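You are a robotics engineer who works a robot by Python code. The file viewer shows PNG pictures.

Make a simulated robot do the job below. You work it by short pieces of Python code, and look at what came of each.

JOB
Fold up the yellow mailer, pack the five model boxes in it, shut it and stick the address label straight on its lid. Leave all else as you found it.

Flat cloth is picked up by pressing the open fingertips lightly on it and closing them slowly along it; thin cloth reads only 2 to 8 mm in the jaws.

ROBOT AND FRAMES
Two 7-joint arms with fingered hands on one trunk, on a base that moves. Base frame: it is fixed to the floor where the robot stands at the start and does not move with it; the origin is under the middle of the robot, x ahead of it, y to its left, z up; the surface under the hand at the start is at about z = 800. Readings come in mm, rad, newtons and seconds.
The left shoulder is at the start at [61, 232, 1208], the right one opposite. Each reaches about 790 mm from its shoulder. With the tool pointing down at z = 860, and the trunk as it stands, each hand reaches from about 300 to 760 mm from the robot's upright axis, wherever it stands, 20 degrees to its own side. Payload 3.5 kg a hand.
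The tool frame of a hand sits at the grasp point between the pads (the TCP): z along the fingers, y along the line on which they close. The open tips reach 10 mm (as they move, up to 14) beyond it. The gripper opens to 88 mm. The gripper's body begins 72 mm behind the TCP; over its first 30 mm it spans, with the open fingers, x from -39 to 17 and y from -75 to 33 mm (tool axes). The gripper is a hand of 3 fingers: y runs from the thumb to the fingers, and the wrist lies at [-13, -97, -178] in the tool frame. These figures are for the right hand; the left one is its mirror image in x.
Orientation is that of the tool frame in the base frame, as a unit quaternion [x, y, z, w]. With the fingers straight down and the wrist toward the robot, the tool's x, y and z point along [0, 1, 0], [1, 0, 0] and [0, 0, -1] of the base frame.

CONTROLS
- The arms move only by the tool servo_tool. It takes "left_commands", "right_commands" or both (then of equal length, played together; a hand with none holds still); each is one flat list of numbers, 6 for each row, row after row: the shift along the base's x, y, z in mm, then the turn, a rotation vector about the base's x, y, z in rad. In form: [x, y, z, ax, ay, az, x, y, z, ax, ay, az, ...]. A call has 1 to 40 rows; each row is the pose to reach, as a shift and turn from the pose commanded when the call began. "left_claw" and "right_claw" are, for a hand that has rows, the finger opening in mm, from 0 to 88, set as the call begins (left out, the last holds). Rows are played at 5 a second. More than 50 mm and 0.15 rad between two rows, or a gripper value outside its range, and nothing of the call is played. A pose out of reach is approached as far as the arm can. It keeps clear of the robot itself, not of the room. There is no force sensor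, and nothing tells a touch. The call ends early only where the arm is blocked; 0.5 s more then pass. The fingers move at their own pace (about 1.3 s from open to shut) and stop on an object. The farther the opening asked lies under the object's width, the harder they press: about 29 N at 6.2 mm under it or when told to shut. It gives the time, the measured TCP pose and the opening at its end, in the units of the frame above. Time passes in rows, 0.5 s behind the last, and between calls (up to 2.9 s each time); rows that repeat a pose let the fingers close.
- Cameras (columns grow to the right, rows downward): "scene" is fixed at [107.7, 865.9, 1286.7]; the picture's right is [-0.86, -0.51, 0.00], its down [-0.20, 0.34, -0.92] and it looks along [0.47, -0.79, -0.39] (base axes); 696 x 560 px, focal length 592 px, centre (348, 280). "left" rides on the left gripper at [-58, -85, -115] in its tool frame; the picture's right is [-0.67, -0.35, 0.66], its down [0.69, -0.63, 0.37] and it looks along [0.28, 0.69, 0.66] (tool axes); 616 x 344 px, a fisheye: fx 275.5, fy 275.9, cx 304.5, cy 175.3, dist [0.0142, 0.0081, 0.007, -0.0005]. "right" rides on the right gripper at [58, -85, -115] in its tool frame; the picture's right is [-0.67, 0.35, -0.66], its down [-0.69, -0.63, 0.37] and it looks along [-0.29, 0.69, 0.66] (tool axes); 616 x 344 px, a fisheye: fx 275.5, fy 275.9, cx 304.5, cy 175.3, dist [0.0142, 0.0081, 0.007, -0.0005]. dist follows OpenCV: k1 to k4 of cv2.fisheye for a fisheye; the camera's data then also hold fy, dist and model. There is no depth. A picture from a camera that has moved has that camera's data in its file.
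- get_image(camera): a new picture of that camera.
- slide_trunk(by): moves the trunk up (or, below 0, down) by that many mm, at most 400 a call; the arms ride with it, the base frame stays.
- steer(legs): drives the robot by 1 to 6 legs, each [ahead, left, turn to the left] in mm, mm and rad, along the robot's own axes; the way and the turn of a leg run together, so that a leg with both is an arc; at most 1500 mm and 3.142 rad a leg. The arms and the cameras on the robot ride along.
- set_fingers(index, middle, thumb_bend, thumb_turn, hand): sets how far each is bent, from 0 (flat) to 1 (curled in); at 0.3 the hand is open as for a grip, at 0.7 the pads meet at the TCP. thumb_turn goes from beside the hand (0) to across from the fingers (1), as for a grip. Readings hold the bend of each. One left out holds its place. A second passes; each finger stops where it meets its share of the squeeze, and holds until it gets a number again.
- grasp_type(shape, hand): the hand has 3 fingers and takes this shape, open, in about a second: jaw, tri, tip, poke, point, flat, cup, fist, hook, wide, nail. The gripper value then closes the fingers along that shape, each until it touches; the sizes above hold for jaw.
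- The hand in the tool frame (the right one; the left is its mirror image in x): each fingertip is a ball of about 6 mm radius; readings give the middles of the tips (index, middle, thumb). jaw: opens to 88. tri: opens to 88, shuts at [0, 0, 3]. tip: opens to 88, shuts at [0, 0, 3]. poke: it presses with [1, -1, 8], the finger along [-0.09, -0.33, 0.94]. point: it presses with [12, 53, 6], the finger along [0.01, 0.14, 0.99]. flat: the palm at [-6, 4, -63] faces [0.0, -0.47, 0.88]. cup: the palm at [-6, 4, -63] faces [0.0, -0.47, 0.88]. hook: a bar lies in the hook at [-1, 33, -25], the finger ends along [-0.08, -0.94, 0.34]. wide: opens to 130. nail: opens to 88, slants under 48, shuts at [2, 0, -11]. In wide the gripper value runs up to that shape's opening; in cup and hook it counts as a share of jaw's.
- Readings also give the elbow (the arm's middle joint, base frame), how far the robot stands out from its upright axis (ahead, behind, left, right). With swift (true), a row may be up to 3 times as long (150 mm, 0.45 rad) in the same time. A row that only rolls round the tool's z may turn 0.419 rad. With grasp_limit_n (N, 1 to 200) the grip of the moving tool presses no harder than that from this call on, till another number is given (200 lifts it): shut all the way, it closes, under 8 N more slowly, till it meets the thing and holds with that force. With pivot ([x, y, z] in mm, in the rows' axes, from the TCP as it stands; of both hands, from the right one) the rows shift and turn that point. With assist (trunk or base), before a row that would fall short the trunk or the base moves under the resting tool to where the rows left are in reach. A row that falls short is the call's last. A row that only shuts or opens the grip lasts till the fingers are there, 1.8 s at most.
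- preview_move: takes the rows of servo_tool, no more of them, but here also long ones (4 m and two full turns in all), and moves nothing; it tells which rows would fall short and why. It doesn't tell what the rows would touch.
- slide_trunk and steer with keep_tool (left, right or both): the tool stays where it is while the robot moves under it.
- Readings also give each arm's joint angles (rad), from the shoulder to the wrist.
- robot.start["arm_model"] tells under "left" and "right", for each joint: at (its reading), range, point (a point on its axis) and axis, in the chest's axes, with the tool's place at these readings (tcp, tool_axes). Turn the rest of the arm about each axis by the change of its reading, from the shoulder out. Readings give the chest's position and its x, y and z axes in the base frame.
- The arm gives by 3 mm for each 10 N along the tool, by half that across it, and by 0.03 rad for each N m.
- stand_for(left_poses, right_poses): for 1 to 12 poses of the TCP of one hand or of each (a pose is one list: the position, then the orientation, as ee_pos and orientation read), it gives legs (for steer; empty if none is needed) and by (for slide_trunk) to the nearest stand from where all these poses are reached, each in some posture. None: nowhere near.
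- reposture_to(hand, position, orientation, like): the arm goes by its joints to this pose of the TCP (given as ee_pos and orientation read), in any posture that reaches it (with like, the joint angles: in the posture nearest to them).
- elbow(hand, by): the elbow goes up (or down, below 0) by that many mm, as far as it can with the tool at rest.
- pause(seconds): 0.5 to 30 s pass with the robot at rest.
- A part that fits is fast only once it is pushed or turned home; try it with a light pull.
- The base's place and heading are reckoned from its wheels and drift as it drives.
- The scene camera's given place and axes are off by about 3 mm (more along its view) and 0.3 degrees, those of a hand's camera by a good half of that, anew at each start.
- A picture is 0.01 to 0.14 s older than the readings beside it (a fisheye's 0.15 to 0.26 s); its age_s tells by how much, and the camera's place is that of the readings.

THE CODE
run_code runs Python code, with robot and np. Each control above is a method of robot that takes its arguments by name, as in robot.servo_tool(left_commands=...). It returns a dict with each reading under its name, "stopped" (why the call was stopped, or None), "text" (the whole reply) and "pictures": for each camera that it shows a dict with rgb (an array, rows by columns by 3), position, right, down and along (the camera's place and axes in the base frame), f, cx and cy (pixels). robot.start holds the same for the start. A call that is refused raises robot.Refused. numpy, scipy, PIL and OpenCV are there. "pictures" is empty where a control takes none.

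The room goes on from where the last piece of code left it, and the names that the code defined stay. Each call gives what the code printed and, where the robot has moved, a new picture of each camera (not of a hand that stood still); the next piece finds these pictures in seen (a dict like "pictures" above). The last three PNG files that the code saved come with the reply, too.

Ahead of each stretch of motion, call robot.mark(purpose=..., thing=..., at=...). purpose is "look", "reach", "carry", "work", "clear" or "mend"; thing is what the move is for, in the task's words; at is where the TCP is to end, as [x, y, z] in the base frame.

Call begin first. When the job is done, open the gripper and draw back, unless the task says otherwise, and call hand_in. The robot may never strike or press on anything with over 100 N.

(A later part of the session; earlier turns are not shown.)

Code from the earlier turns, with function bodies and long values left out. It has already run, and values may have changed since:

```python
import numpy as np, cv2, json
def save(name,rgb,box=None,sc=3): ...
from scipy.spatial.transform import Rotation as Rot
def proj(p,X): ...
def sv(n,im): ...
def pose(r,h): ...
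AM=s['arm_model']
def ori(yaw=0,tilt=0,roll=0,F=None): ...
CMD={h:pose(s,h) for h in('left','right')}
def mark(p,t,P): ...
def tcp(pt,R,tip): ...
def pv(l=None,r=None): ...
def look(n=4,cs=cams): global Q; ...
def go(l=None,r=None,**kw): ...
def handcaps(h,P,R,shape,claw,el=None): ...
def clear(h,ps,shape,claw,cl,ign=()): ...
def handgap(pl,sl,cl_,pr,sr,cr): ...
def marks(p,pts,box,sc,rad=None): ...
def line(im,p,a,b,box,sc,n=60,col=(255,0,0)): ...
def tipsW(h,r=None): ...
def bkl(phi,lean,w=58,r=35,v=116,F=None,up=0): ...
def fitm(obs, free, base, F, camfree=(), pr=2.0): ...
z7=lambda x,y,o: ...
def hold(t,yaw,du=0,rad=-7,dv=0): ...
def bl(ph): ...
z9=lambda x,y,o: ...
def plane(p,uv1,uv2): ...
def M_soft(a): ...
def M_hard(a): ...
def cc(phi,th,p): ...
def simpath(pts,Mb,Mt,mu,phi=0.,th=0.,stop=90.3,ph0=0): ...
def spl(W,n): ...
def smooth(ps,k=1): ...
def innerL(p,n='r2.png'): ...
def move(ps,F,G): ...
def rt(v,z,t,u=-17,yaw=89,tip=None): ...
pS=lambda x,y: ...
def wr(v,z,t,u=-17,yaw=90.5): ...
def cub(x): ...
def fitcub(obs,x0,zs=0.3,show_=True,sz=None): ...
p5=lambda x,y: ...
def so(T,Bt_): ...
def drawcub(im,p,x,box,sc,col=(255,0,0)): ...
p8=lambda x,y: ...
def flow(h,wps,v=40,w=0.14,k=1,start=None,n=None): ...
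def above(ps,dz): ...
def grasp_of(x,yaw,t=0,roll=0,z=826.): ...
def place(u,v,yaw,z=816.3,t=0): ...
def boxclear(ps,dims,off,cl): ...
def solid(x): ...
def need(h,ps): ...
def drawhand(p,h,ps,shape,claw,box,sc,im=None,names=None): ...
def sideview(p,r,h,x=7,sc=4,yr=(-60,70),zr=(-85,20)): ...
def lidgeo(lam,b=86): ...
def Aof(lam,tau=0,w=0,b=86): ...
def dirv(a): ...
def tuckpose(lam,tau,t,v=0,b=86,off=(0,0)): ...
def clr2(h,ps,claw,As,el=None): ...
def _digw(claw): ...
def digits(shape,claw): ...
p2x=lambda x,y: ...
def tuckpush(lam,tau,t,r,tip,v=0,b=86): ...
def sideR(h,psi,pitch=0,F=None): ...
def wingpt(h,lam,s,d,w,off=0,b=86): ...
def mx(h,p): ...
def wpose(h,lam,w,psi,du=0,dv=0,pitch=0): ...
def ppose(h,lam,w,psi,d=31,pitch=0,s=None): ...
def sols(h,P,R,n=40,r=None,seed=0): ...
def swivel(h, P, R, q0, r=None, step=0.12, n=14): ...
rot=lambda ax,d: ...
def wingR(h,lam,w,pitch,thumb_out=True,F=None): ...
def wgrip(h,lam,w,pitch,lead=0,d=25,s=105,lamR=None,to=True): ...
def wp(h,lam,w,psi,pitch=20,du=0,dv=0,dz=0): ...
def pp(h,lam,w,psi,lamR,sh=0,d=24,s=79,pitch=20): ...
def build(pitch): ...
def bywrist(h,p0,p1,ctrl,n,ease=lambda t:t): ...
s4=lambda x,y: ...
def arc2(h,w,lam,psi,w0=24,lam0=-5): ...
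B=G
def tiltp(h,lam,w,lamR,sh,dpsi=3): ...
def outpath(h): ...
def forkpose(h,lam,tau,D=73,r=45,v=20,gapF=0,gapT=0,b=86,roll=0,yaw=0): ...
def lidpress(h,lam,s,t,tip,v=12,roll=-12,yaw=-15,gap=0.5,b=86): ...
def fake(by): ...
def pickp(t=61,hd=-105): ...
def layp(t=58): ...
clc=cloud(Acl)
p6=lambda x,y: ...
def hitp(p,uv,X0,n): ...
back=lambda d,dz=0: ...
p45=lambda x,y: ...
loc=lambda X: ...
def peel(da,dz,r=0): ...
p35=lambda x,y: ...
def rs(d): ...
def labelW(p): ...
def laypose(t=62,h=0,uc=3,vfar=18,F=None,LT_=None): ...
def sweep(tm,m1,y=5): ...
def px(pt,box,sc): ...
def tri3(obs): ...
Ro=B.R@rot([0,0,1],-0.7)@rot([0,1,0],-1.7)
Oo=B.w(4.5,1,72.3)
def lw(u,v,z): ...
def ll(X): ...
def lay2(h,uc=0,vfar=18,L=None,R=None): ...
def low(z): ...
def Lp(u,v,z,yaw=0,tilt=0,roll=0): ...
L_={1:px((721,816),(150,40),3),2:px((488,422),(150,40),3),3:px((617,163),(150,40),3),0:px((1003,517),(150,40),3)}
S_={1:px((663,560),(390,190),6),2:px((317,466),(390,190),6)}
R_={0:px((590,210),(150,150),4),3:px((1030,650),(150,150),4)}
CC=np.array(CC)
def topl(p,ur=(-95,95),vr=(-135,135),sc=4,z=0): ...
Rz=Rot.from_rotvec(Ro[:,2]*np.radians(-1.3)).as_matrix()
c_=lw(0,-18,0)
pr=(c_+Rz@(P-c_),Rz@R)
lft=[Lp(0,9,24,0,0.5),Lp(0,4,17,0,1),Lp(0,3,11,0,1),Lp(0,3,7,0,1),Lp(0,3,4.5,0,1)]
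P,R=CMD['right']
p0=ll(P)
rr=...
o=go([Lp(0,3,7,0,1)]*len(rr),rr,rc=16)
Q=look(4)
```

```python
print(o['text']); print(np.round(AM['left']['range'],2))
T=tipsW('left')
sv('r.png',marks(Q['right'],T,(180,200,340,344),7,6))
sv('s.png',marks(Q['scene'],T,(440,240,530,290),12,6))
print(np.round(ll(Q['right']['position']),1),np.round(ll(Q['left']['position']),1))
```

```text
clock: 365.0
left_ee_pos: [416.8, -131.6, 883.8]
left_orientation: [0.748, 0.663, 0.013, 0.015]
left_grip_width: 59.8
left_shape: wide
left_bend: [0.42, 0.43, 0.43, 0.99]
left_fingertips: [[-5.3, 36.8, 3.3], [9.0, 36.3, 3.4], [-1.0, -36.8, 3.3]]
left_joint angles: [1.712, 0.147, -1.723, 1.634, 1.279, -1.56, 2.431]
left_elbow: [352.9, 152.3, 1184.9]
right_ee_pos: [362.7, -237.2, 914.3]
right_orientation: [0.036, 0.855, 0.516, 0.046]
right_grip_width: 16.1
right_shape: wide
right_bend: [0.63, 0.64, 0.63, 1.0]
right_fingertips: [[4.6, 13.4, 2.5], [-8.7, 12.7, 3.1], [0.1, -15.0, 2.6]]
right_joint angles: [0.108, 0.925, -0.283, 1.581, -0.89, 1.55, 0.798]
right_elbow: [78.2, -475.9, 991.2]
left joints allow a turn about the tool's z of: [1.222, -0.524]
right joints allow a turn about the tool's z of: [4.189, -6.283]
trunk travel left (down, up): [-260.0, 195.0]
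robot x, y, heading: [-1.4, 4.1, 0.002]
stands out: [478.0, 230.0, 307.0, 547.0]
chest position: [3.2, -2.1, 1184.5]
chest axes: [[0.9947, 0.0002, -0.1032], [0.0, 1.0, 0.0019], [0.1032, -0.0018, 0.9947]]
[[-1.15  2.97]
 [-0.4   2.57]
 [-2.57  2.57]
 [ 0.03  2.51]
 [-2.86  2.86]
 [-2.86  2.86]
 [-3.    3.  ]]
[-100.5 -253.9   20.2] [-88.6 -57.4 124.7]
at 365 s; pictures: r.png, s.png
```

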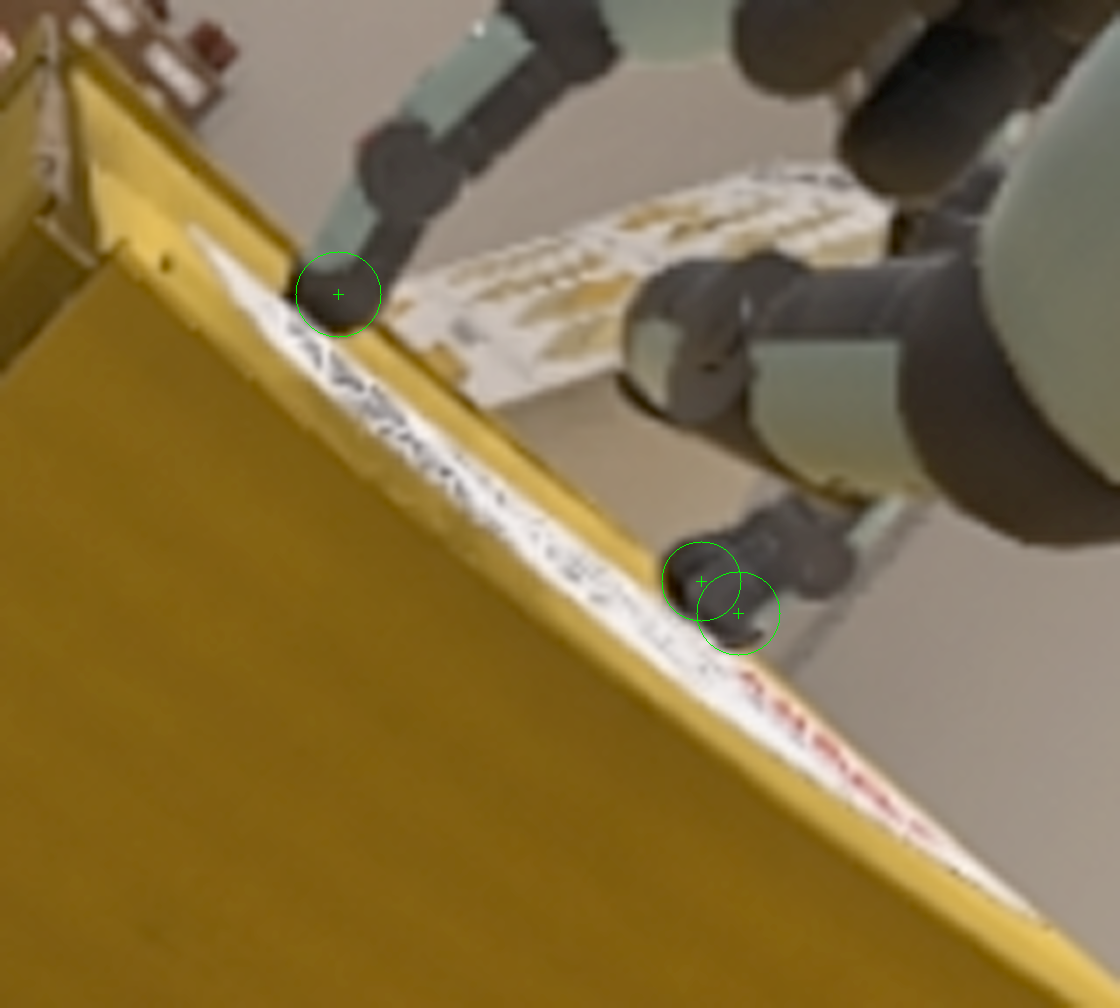

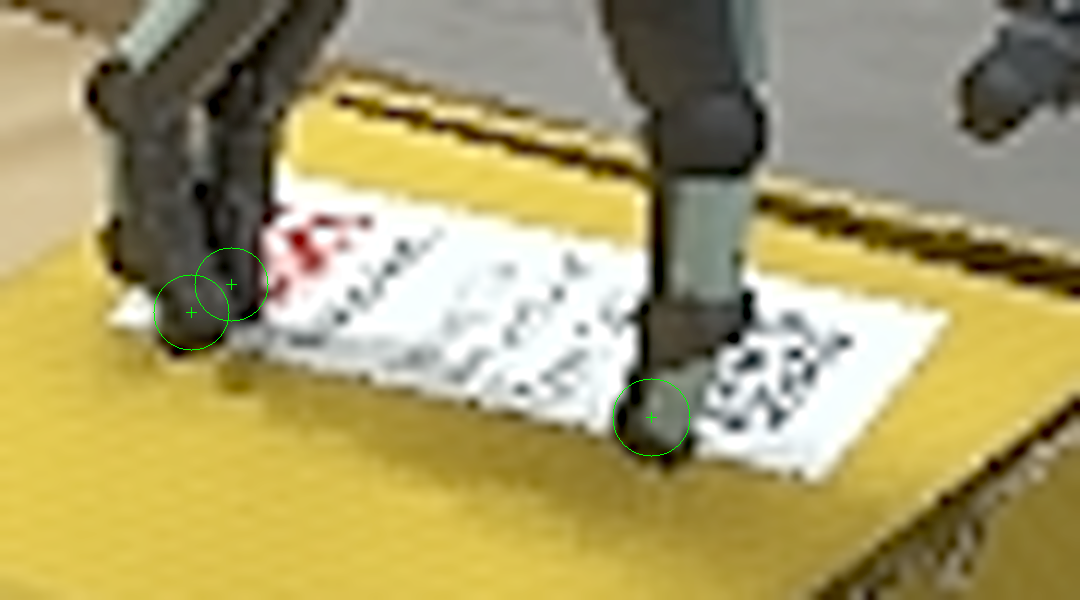

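```python
TH=np.array([0,-15,2.6])
def Rt(u,v,z,t=25,yaw=90,roll=0): return tcp(lw(u,v,z),Ro@B.R.T@ori(yaw,t,roll,B),TH)
rr=flow('right',[Rt(-22,-97,28),Rt(-20,-93,16)],v=20,w=0.13)+[Rt(-20,-93,9),Rt(-20,-93,4.5)]
lft=flow('left',[Lp(0,6,22,0,1),Lp(0,45,40,-8,0)],v=20,w=0.12,n=4)
print(len(rr),pv(lft,rr)); print(handgap(lft,'wide',61,rr,'wide',16)); print(clear('right',rr,'wide',16,clc))
print({n:(np.round(ll(a)),np.round(ll(b)),rd) for n,(a,b,rd) in handcaps('right',*rr[-1],'wide',16).items()})
```

```text
8 every row is in reach
[(59, 'cam', 'ix2'), (70, 'cam', 'ix2'), (83, 'cam', 'ix2'), (96, 'cam', 'ix2'), (92, 'palm1', 'md2'), (87, 'ix2', 'md2'), (88, 'ix2', 'md2'), (89, 'ix2', 'md2')]
[(19, 'th1', 'iR'), (19, 'th1', 'pR'), (19, 'th1', 'iR'), (19, 'th1', 'lid'), (16, 'th1', 'lid'), (7, 'th1', 'lid'), (0, 'th1', 'lid'), (-4, 'th1', 'lid')]
{'wrist': (array([  -7., -244.,  134.]), array([  -7., -204.,  112.]), 46), 'cuff': (array([  -7., -172.,   95.]), array([  -7., -178.,   98.]), 34), 'cam': (array([ -78., -206.,   81.]), array([ -82., -219.,   86.]), 19), 'camarm': (array([ -30., -201.,   95.]), array([ -78., -213.,   84.]), 10), 'palm1': (array([-28., -86.,  81.]), array([ -23., -147.,   84.]), 12), 'palm2': (array([ -2., -86.,  81.]), array([   4., -147.,   84.]), 12), 'ix1': (array([-25., -67.,  16.]), array([-27., -61.,  50.]), 7), 'ix2': (array([-27., -61.,  50.]), array([-30., -82.,  81.]), 9), 'th1': (array([-20., -92.,   5.]), array([ -20., -105.,   19.]), 7), 'th2': (array([ -20., -105.,   19.]), array([ -20., -118.,   41.]), 9), 'th3': (array([ -20., -118.,   41.]), array([ -22., -127.,   66.]), 14), 'md1': (array([-11., -67.,  16.]), array([-10., -61.,  50.]), 7), 'md2': (array([-10., -61.,  50.]), array([ -8., -82.,  81.]), 9)}
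at 365 s; pictures: scene
```

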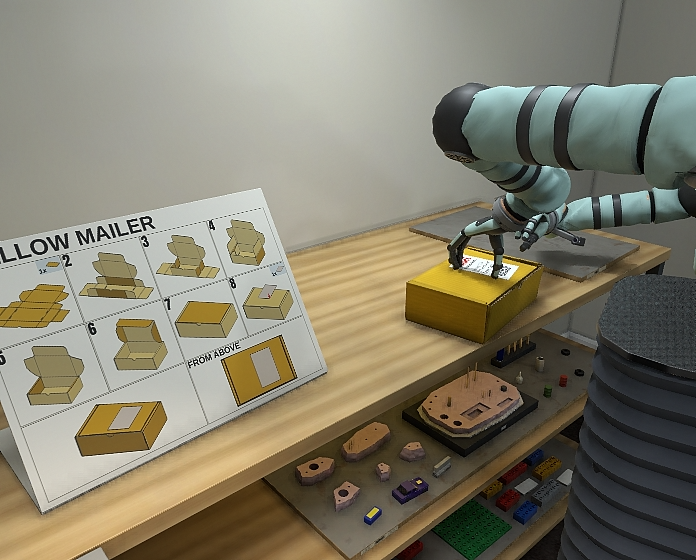

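```python
rr[-1]=Rt(-20,-93,5.5)
mark('mend','address label',rr[-1][0])
o=go(lft,rr)
Q=look(4)
print(np.round(ll(tipsW('right')),1))
sv('l.png',marks(Q['left'],tipsW('right'),(250,0,616,344),3,6))
sv('s.png',marks(Q['scene'],tipsW('right'),(430,220,560,300),9,6))
sv('t.png',topl(Q['left']))
```

```text
t 367.2 stopped None
left tcp(box) [  2.1  44.6 114.9] err [-1.7 -1.4  2.6] [-0.  -0.2  0. ] w 60.7 wide [0.42, 0.42, 0.42, 0.99]
   tips tool [[-5.3, 36.8, 3.3], [8.6, 37.4, 3.6], [0.3, -37.0, 2.7]] box [[37.8, 33.8, 112.8], [40.5, 47.4, 112.6], [-34.3, 50.4, 111.0]]
   q [1.742, 0.356, -1.714, 1.847, 1.225, -1.47, 2.292] elbow [362.4, 206.5, 1216.2]
right tcp(box) [-16.9 -78.8  88.3] err [-0.1  0.5  2.4] [ 0.2 -0.1 -0.1] w 16.4 wide [0.63, 0.64, 0.62, 1.0]
   tips tool [[4.6, 13.4, 2.5], [-8.7, 12.7, 3.1], [-0.7, -11.2, 1.6]] box [[-21.5, -65.5, 91.6], [-8.2, -66.1, 91.2], [-16.2, -88.2, 82.1]]
   q [0.337, 1.155, -0.518, 1.873, -1.272, 1.03, 1.513] elbow [127.2, -503.3, 1059.7]
chest [2.0, -2.1, 1184.8] [-1.4, 4.1, 0.002]
[[-24.6 -66.8  20. ]
 [-11.3 -67.2  19.2]
 [-19.3 -89.5  10.4]]
at 367 s; pictures: scene, right, left, l.png, s.png, t.png
```

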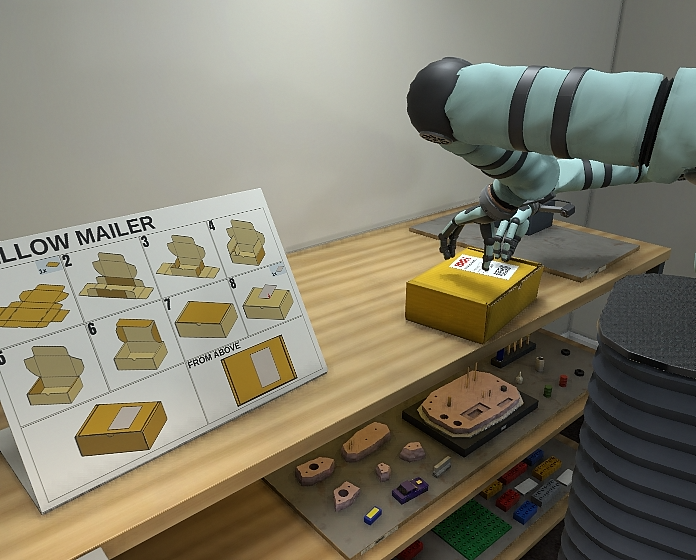

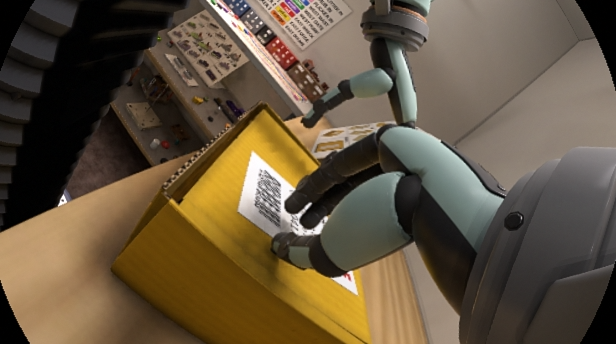

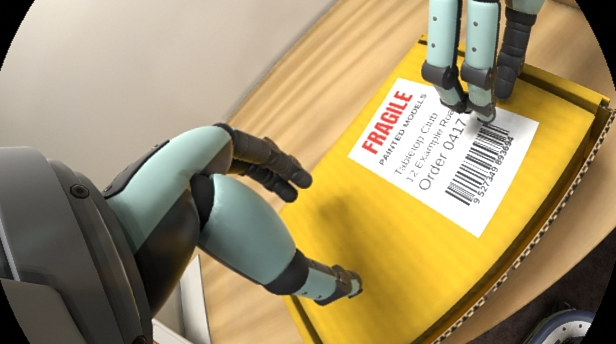

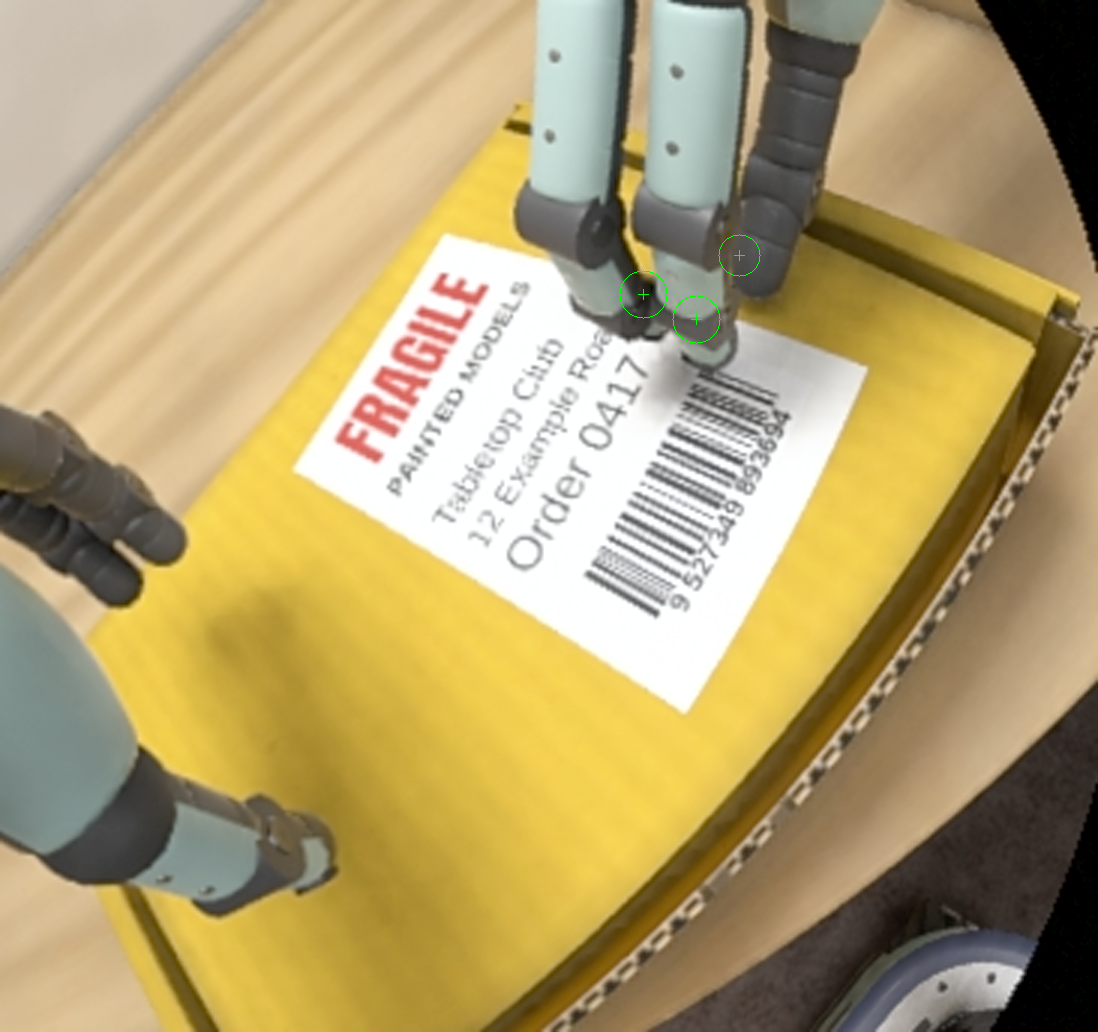

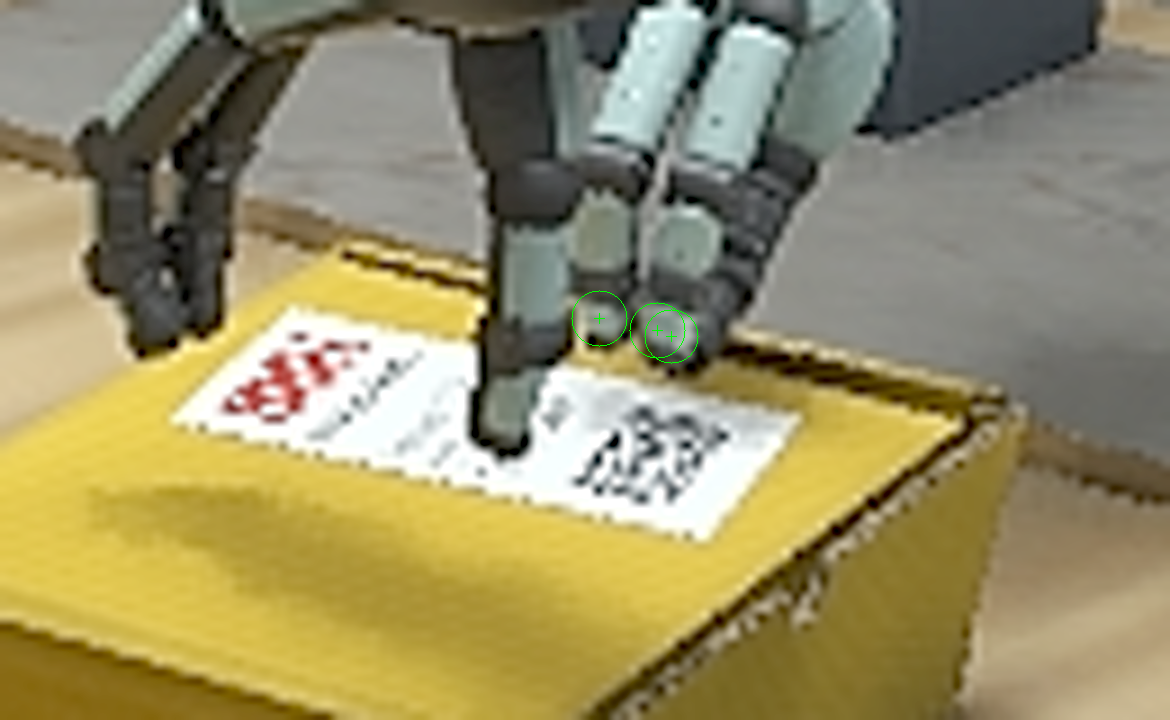

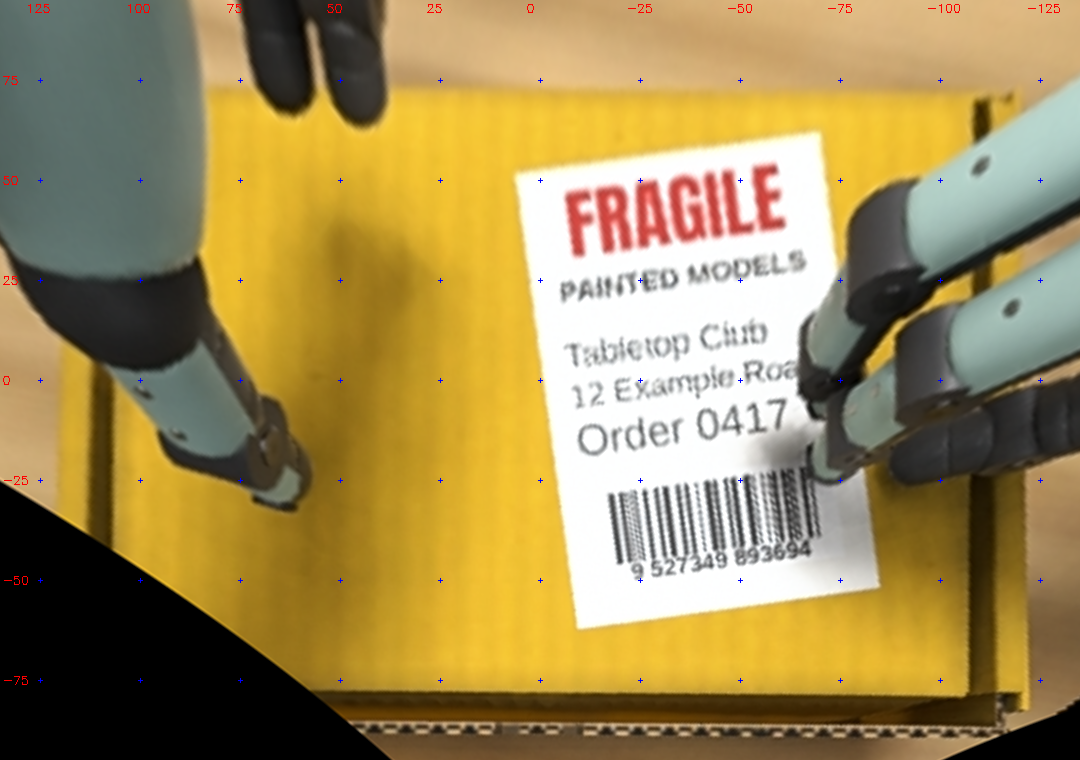

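```python
sv('r.png',marks(Q['right'],tipsW('right'),(210,130,380,310),6,6))
save('l.png',Q['left']['rgb'],(460,50,560,150),9)
L_={1:px((686,714),(250,0),3),2:px((293,470),(250,0),3),3:px((446,233),(250,0),3),0:px((868,367),(250,0),3)}
S_={1:px((705,541),(430,220),9),2:px((169,421),(430,220),9),3:px((292,307),(430,220),9),0:px((803,411),(430,220),9)}
R_={0:np.array([237,210.]),1:np.array([252,150.5]),3:np.array([357,294.])}
for i in range(4):
    obs=[(Q[c],D[i]) for c,D in (('left',L_),('scene',S_),('right',R_)) if i in D]
    X,e=tri3(obs); print(i,np.round(ll(X),1),e)
```

```text
0 [-51.7 -83.7   2.8] [0.9, 1.1, 1.9]
1 [-62.   -9.2   2.5] [0.9, 1.4, 2.1]
2 [50.2  6.3  1.3] [0.1, 0.8]
3 [ 59.5 -69.    3.1] [0.7, 0.9, 1.4]
at 367 s; pictures: r.png, l.png
```

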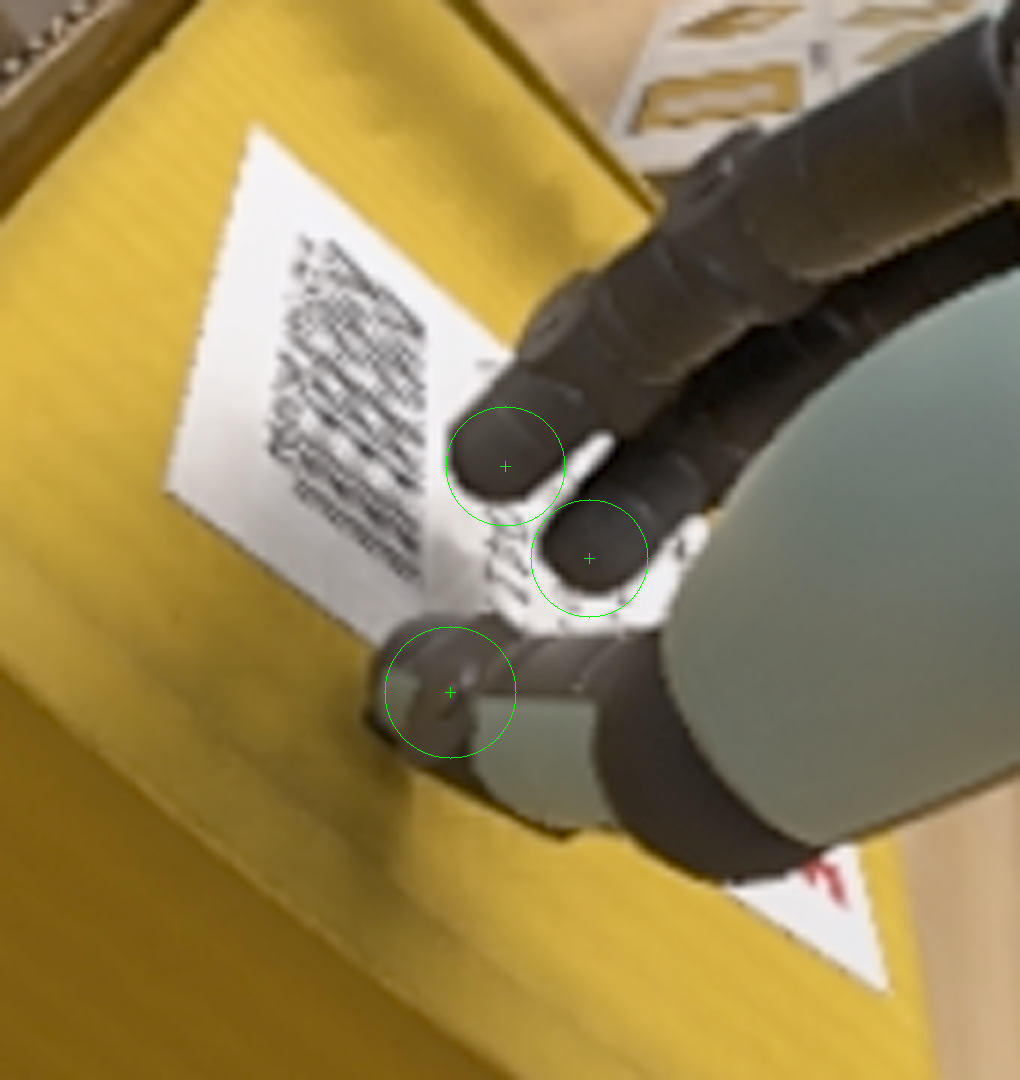

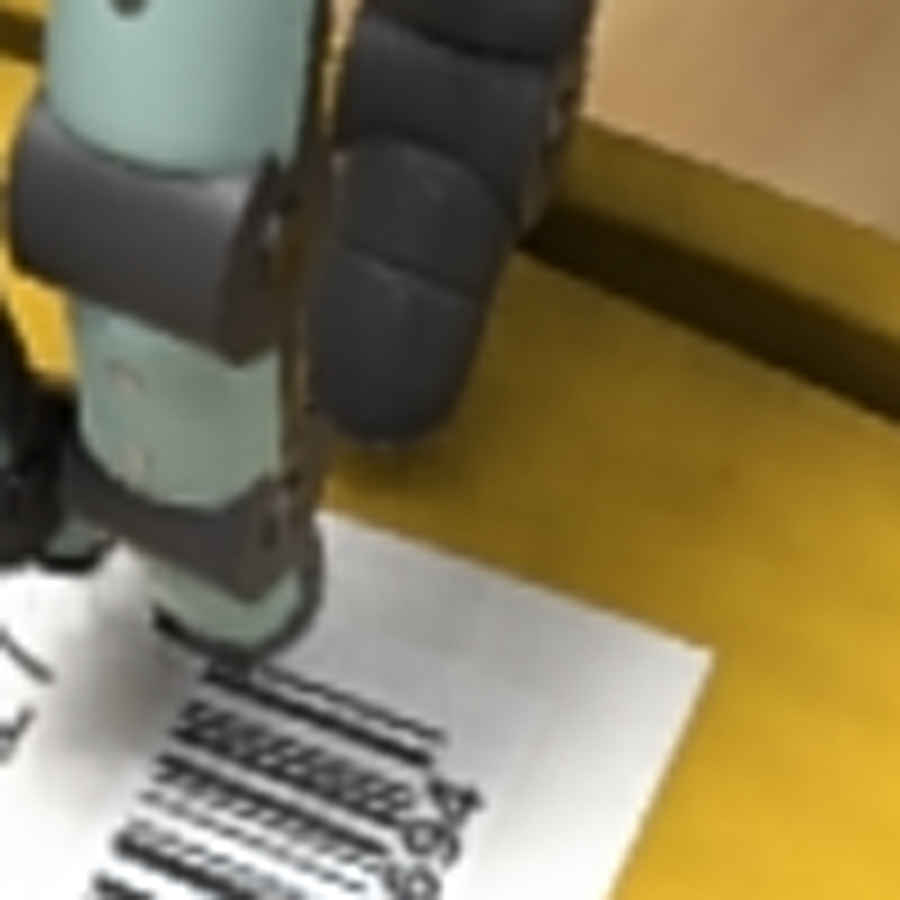

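```python
rr=[Rt(-20,v,7) for v in (-88,-83,-79,-75)]
mark('mend','address label',rr[-1][0])
o=go(None,rr)
Q=look(4)
print(np.round(ll(tipsW('right')),1))
sv('r.png',marks(Q['right'],tipsW('right'),(210,130,380,310),6,6))
sv('t.png',topl(Q['left'],z=2.3))
```

```text
t 368.5 stopped None
left tcp(box) [  2.1  44.8 115. ] err [-1.7 -1.2  2.7] [-0.  -0.2  0. ] w 60.7 wide [0.42, 0.42, 0.42, 0.99]
   tips tool [[-5.3, 36.8, 3.3], [8.6, 37.4, 3.6], [0.3, -37.0, 2.7]] box [[37.8, 34.0, 112.9], [40.5, 47.6, 112.7], [-34.3, 50.6, 111.1]]
   q [1.742, 0.356, -1.714, 1.847, 1.225, -1.47, 2.292] elbow [362.4, 206.5, 1216.2]
right tcp(box) [-16.9 -61.6  91. ] err [-0.2 -0.3  3.6] [-0.  -0.2 -0.1] w 15.8 wide [0.63, 0.64, 0.63, 1.0]
   tips tool [[4.6, 13.4, 2.5], [-8.7, 12.7, 3.1], [0.2, -14.8, 3.6]] box [[-21.5, -48.3, 94.2], [-8.1, -48.9, 93.8], [-17.0, -73.5, 81.5]]
   q [0.375, 1.134, -0.552, 1.892, -1.311, 0.997, 1.581] elbow [137.9, -498.5, 1055.2]
chest [1.8, -2.0, 1184.8] [-1.4, 4.1, 0.002]
[[-24.7 -49.6  22.7]
 [-11.4 -50.   21.9]
 [-20.3 -74.7   9.8]]
at 369 s; pictures: scene, right, r.png, t.png
```

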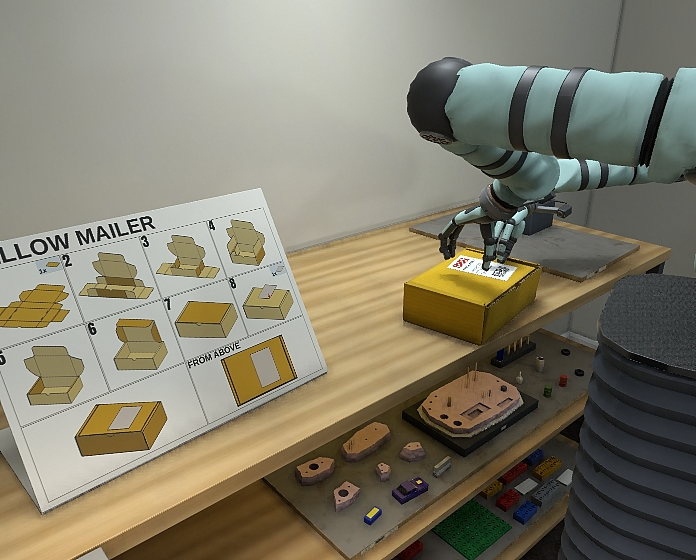

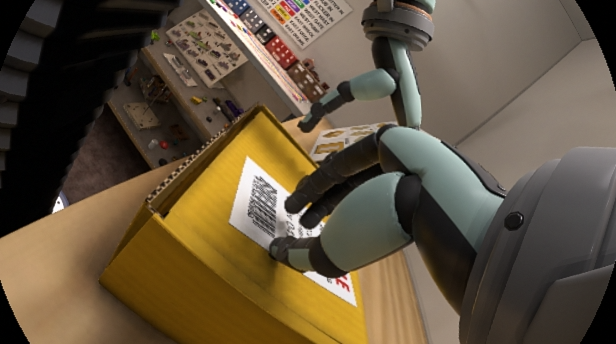

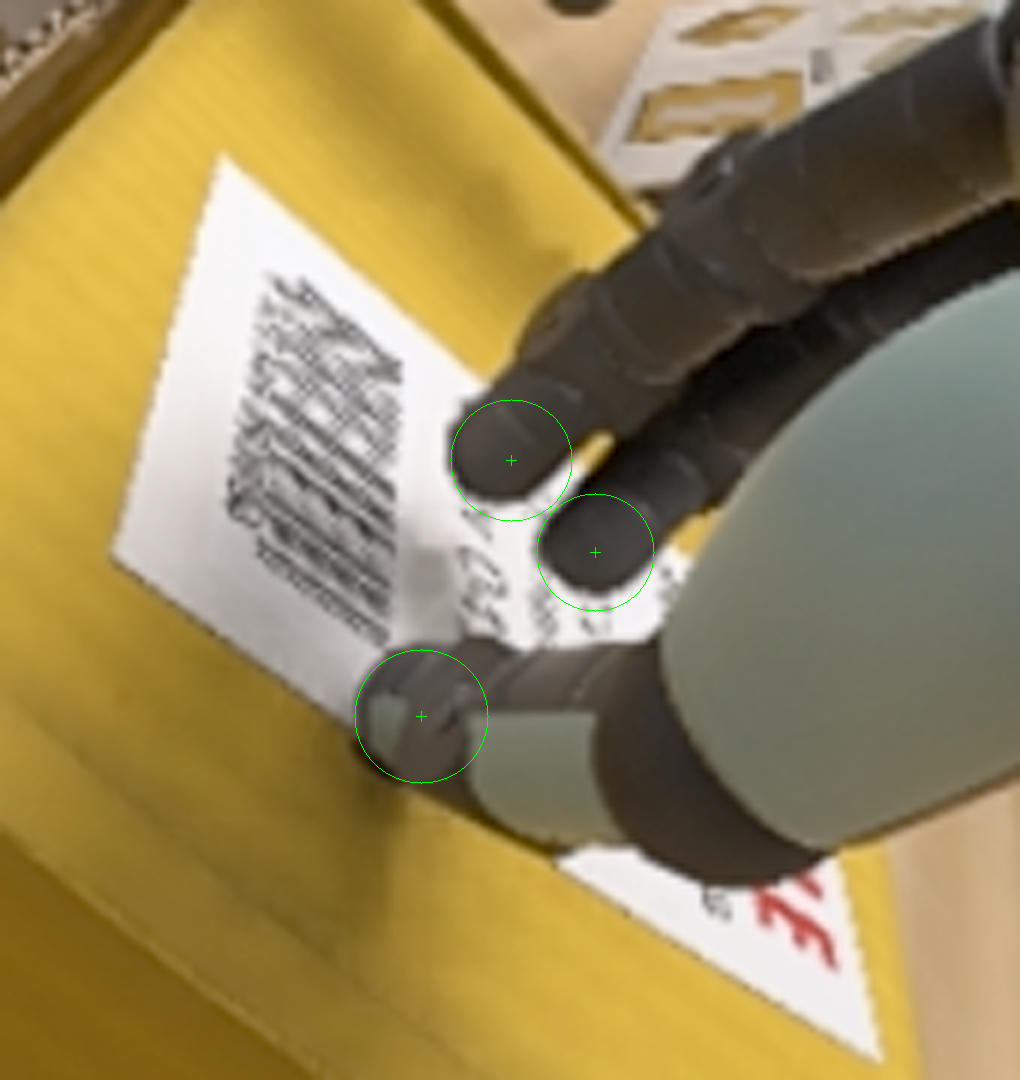

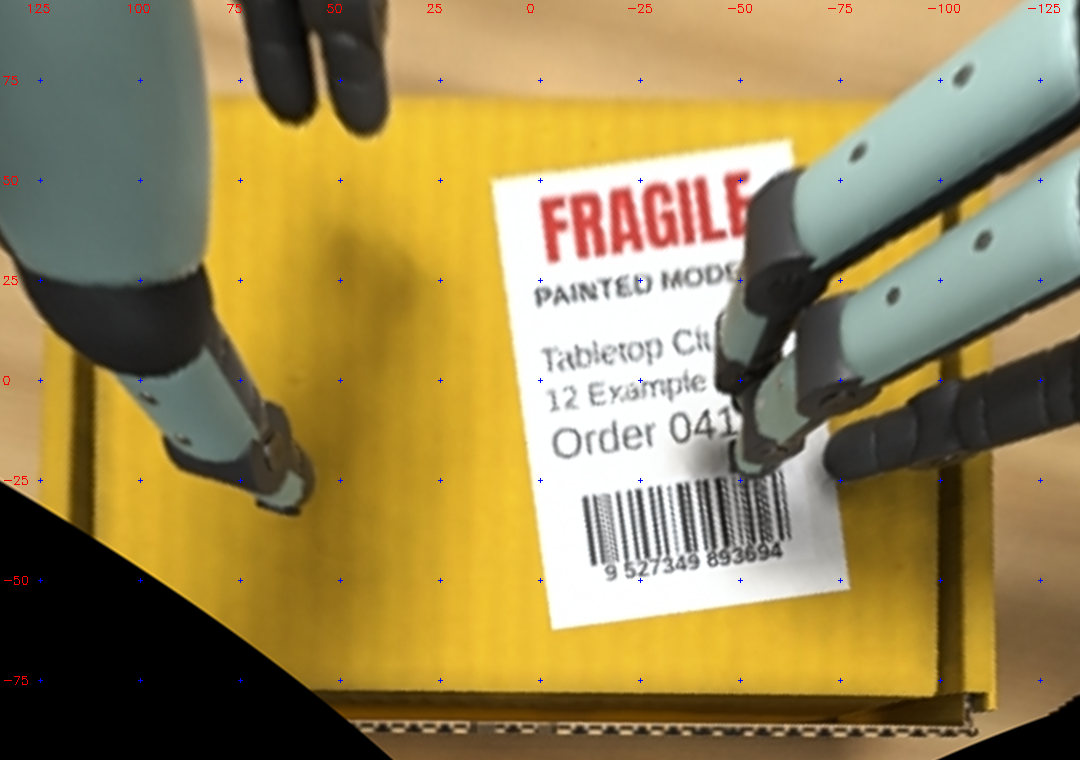

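```python
IX=np.array([-5.3,36.8,3.3])
def Li(u,v,z,t=-7,yaw=-8,roll=0): return tcp(lw(u,v,z),Ro@B.R.T@ori(yaw,t,roll,B),IX)
for roll in (-10,10):
    P,R=Li(40,22,6,roll=roll); print(roll,np.round(ll(P+np.array([[-5.3,36.8,3.3],[8.6,37.4,3.6],[0.3,-37,2.7]])@R.T),1))
```

```text
-10 [[ 40.   22.    6. ]
 [ 42.2  35.5   3.2]
 [-31.8  37.8  14.6]]
10 [[ 40.   22.    6. ]
 [ 42.8  35.5   8. ]
 [-31.6  37.5  16.5]]
at 369 s; pictures: none, as the robot has not moved
```

```python
Lprev=Q['left']['rgb'].copy()
lft=flow('left',[Li(39,26,18,roll=10)],v=12,w=0.09)+[Li(40,23,10,roll=10),Li(40,23,5.5,roll=10)]
print(len(lft),pv(lft,None),handgap(lft,'wide',61,[CMD['right']],'wide',16))
mark('mend','address label',lft[-1][0])
o=go(lft,None)
Q=look(4)
print(np.round(ll(tipsW('left')),1))
a=cv2.resize(Lprev[120:240,240:380],None,fx=5,fy=5,interpolation=cv2.INTER_CUBIC); b=cv2.resize(Q['left']['rgb'][120:240,240:380],None,fx=5,fy=5,interpolation=cv2.INTER_CUBIC)
sv('l.png',np.hstack([a,b]))
sv('s.png',marks(Q['scene'],tipsW('left'),(425,235,535,295),10,6))
sv('t.png',topl(Q['left'],z=2.3))
```

```text
5 every row is in reach [(67, 'th3', 'ix2'), (61, 'th3', 'ix2'), (52, 'cam', 'palm1'), (45, 'cam', 'palm1'), (42, 'cam', 'palm1')]
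t 369.9 stopped None
left tcp(box) [ 8.2 30.9 88.6] err [-1.3 -2.6  2. ] [ 0.3 -0.1 -0. ] w 60.4 wide [0.42, 0.42, 0.42, 0.99]
   tips tool [[-5.3, 36.8, 3.3], [8.6, 37.4, 3.6], [0.3, -37.0, 2.7]] box [[43.4, 20.9, 81.1], [46.2, 34.3, 83.2], [-28.3, 37.3, 89.4]]
   q [1.761, 0.187, -1.735, 1.595, 1.452, -1.515, 2.091] elbow [354.3, 157.9, 1205.3]
right tcp(box) [-16.7 -61.6  90.8] err [-0.  -0.3  3.4] [-0.  -0.1 -0.1] w 16.5 wide [0.63, 0.64, 0.63, 1.0]
   tips tool [[4.6, 13.4, 2.5], [-8.7, 12.7, 3.1], [0.2, -14.8, 3.6]] box [[-21.3, -48.3, 94.0], [-7.9, -48.9, 93.6], [-16.8, -73.5, 81.3]]
   q [0.377, 1.133, -0.552, 1.892, -1.311, 0.995, 1.583] elbow [137.9, -498.5, 1055.2]
chest [1.9, -2.3, 1184.8] [-1.4, 4.1, 0.002]
[[ 38.9  20.4   7.6]
 [ 41.6  33.9   9.7]
 [-32.8  35.9  18.1]]
at 370 s; pictures: scene, left, l.png, s.png, t.png
```

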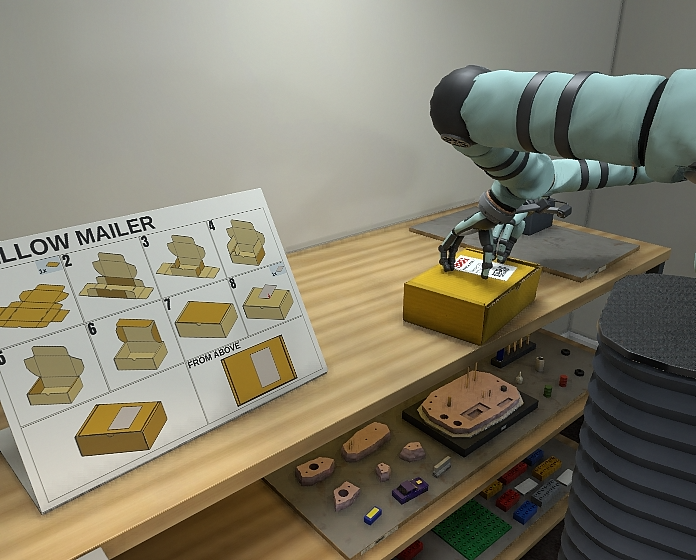

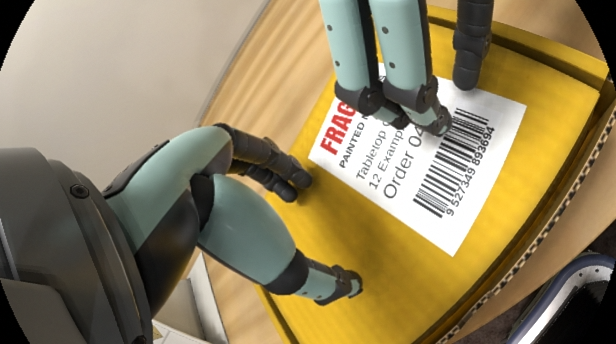

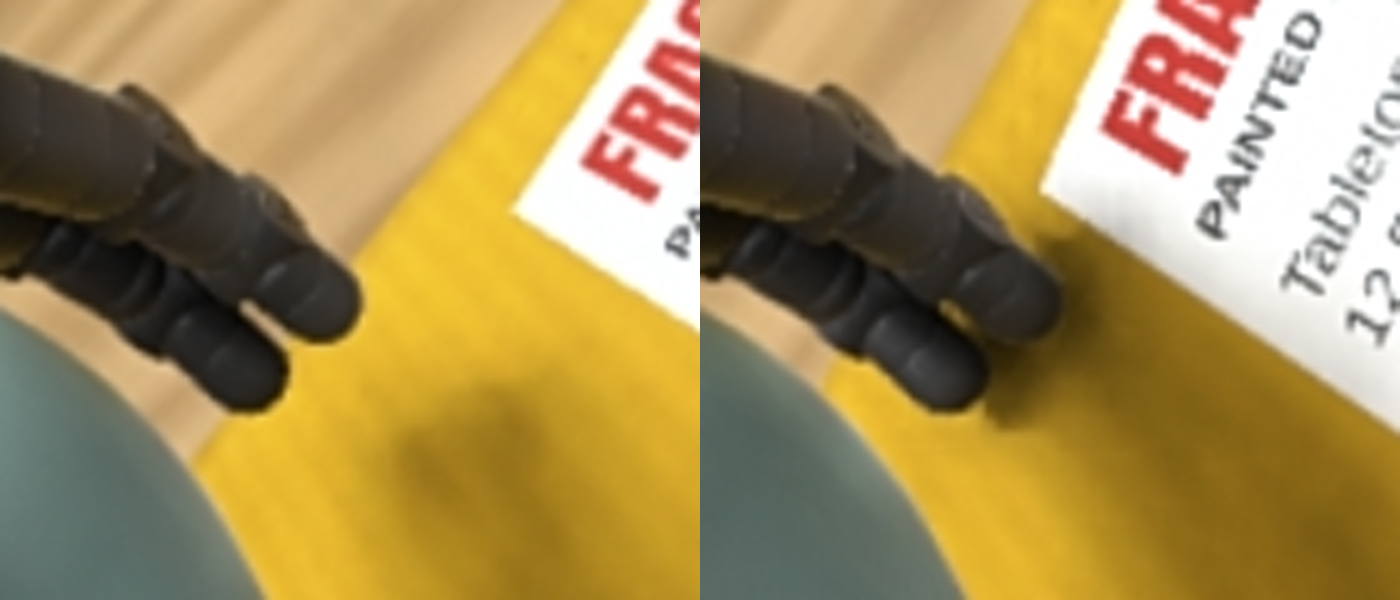

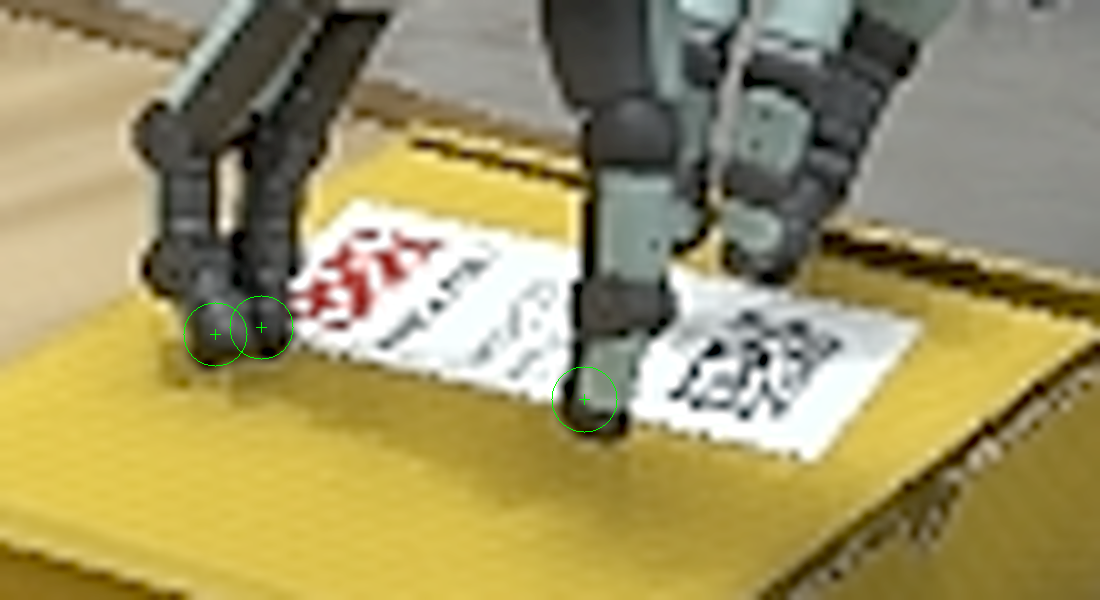

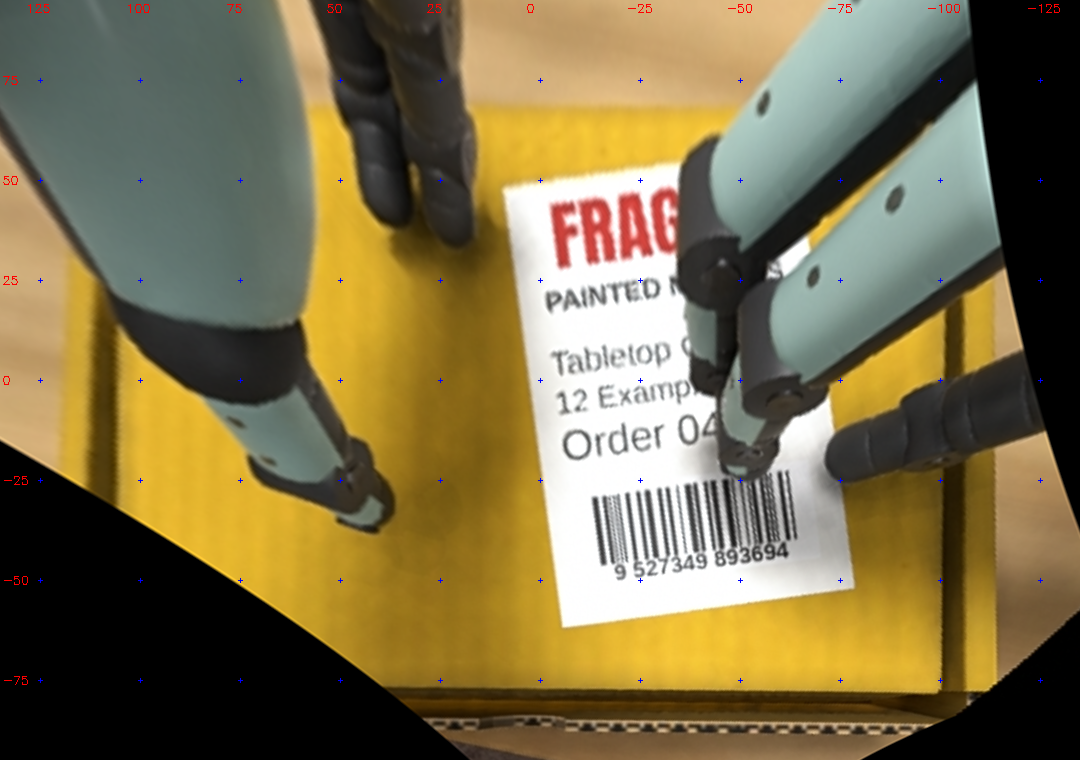

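```python
lft=[Li(40,21,3.2,roll=10),Li(40,15,3.2,roll=10),Li(40,10,3.2,roll=10)]
mark('mend','address label',lft[-1][0])
o=go(lft,None)
Q=look(4)
print(np.round(ll(tipsW('left')),1))
a=cv2.resize(Lprev[120:240,240:380],None,fx=5,fy=5,interpolation=cv2.INTER_CUBIC); b=cv2.resize(Q['left']['rgb'][120:240,240:380],None,fx=5,fy=5,interpolation=cv2.INTER_CUBIC)
sv('l.png',np.hstack([a,b]))
sv('s.png',marks(Q['scene'],tipsW('left'),(425,235,535,295),10,6))
sv('t.png',topl(Q['left'],z=0))
```

```text
t 370.9 stopped None
left tcp(box) [ 8.4 20.9 87.8] err [-0.9  0.3  3.5] [ 0.2 -0.6  0.4] w 61.9 wide [0.43, 0.42, 0.42, 0.99]
   tips tool [[-3.5, 35.7, 3.7], [8.6, 37.4, 3.6], [0.3, -37.0, 2.7]] box [[42.9, 13.1, 80.6], [46.5, 24.6, 82.7], [-28.1, 27.0, 88.3]]
   q [1.765, 0.147, -1.731, 1.552, 1.461, -1.524, 2.094] elbow [352.5, 148.4, 1205.0]
right tcp(box) [-17.  -61.2  90.6] err [-0.3  0.1  3.2] [-0.  -0.1 -0.1] w 17.7 wide [0.63, 0.64, 0.61, 1.0]
   tips tool [[4.6, 13.4, 2.5], [-8.7, 12.7, 3.1], [0.1, -14.8, 2.3]] box [[-21.5, -47.9, 93.8], [-8.2, -48.5, 93.4], [-17.0, -73.6, 82.3]]
   q [0.375, 1.133, -0.552, 1.888, -1.311, 0.997, 1.58] elbow [139.9, -498.1, 1059.4]
chest [1.3, -1.1, 1185.0] [-1.4, 4.1, 0.002]
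[[ 38.5  12.5   7.1]
 [ 42.   24.1   9.2]
 [-32.5  25.6  17. ]]
at 371 s; pictures: scene, left, l.png, s.png, t.png
```

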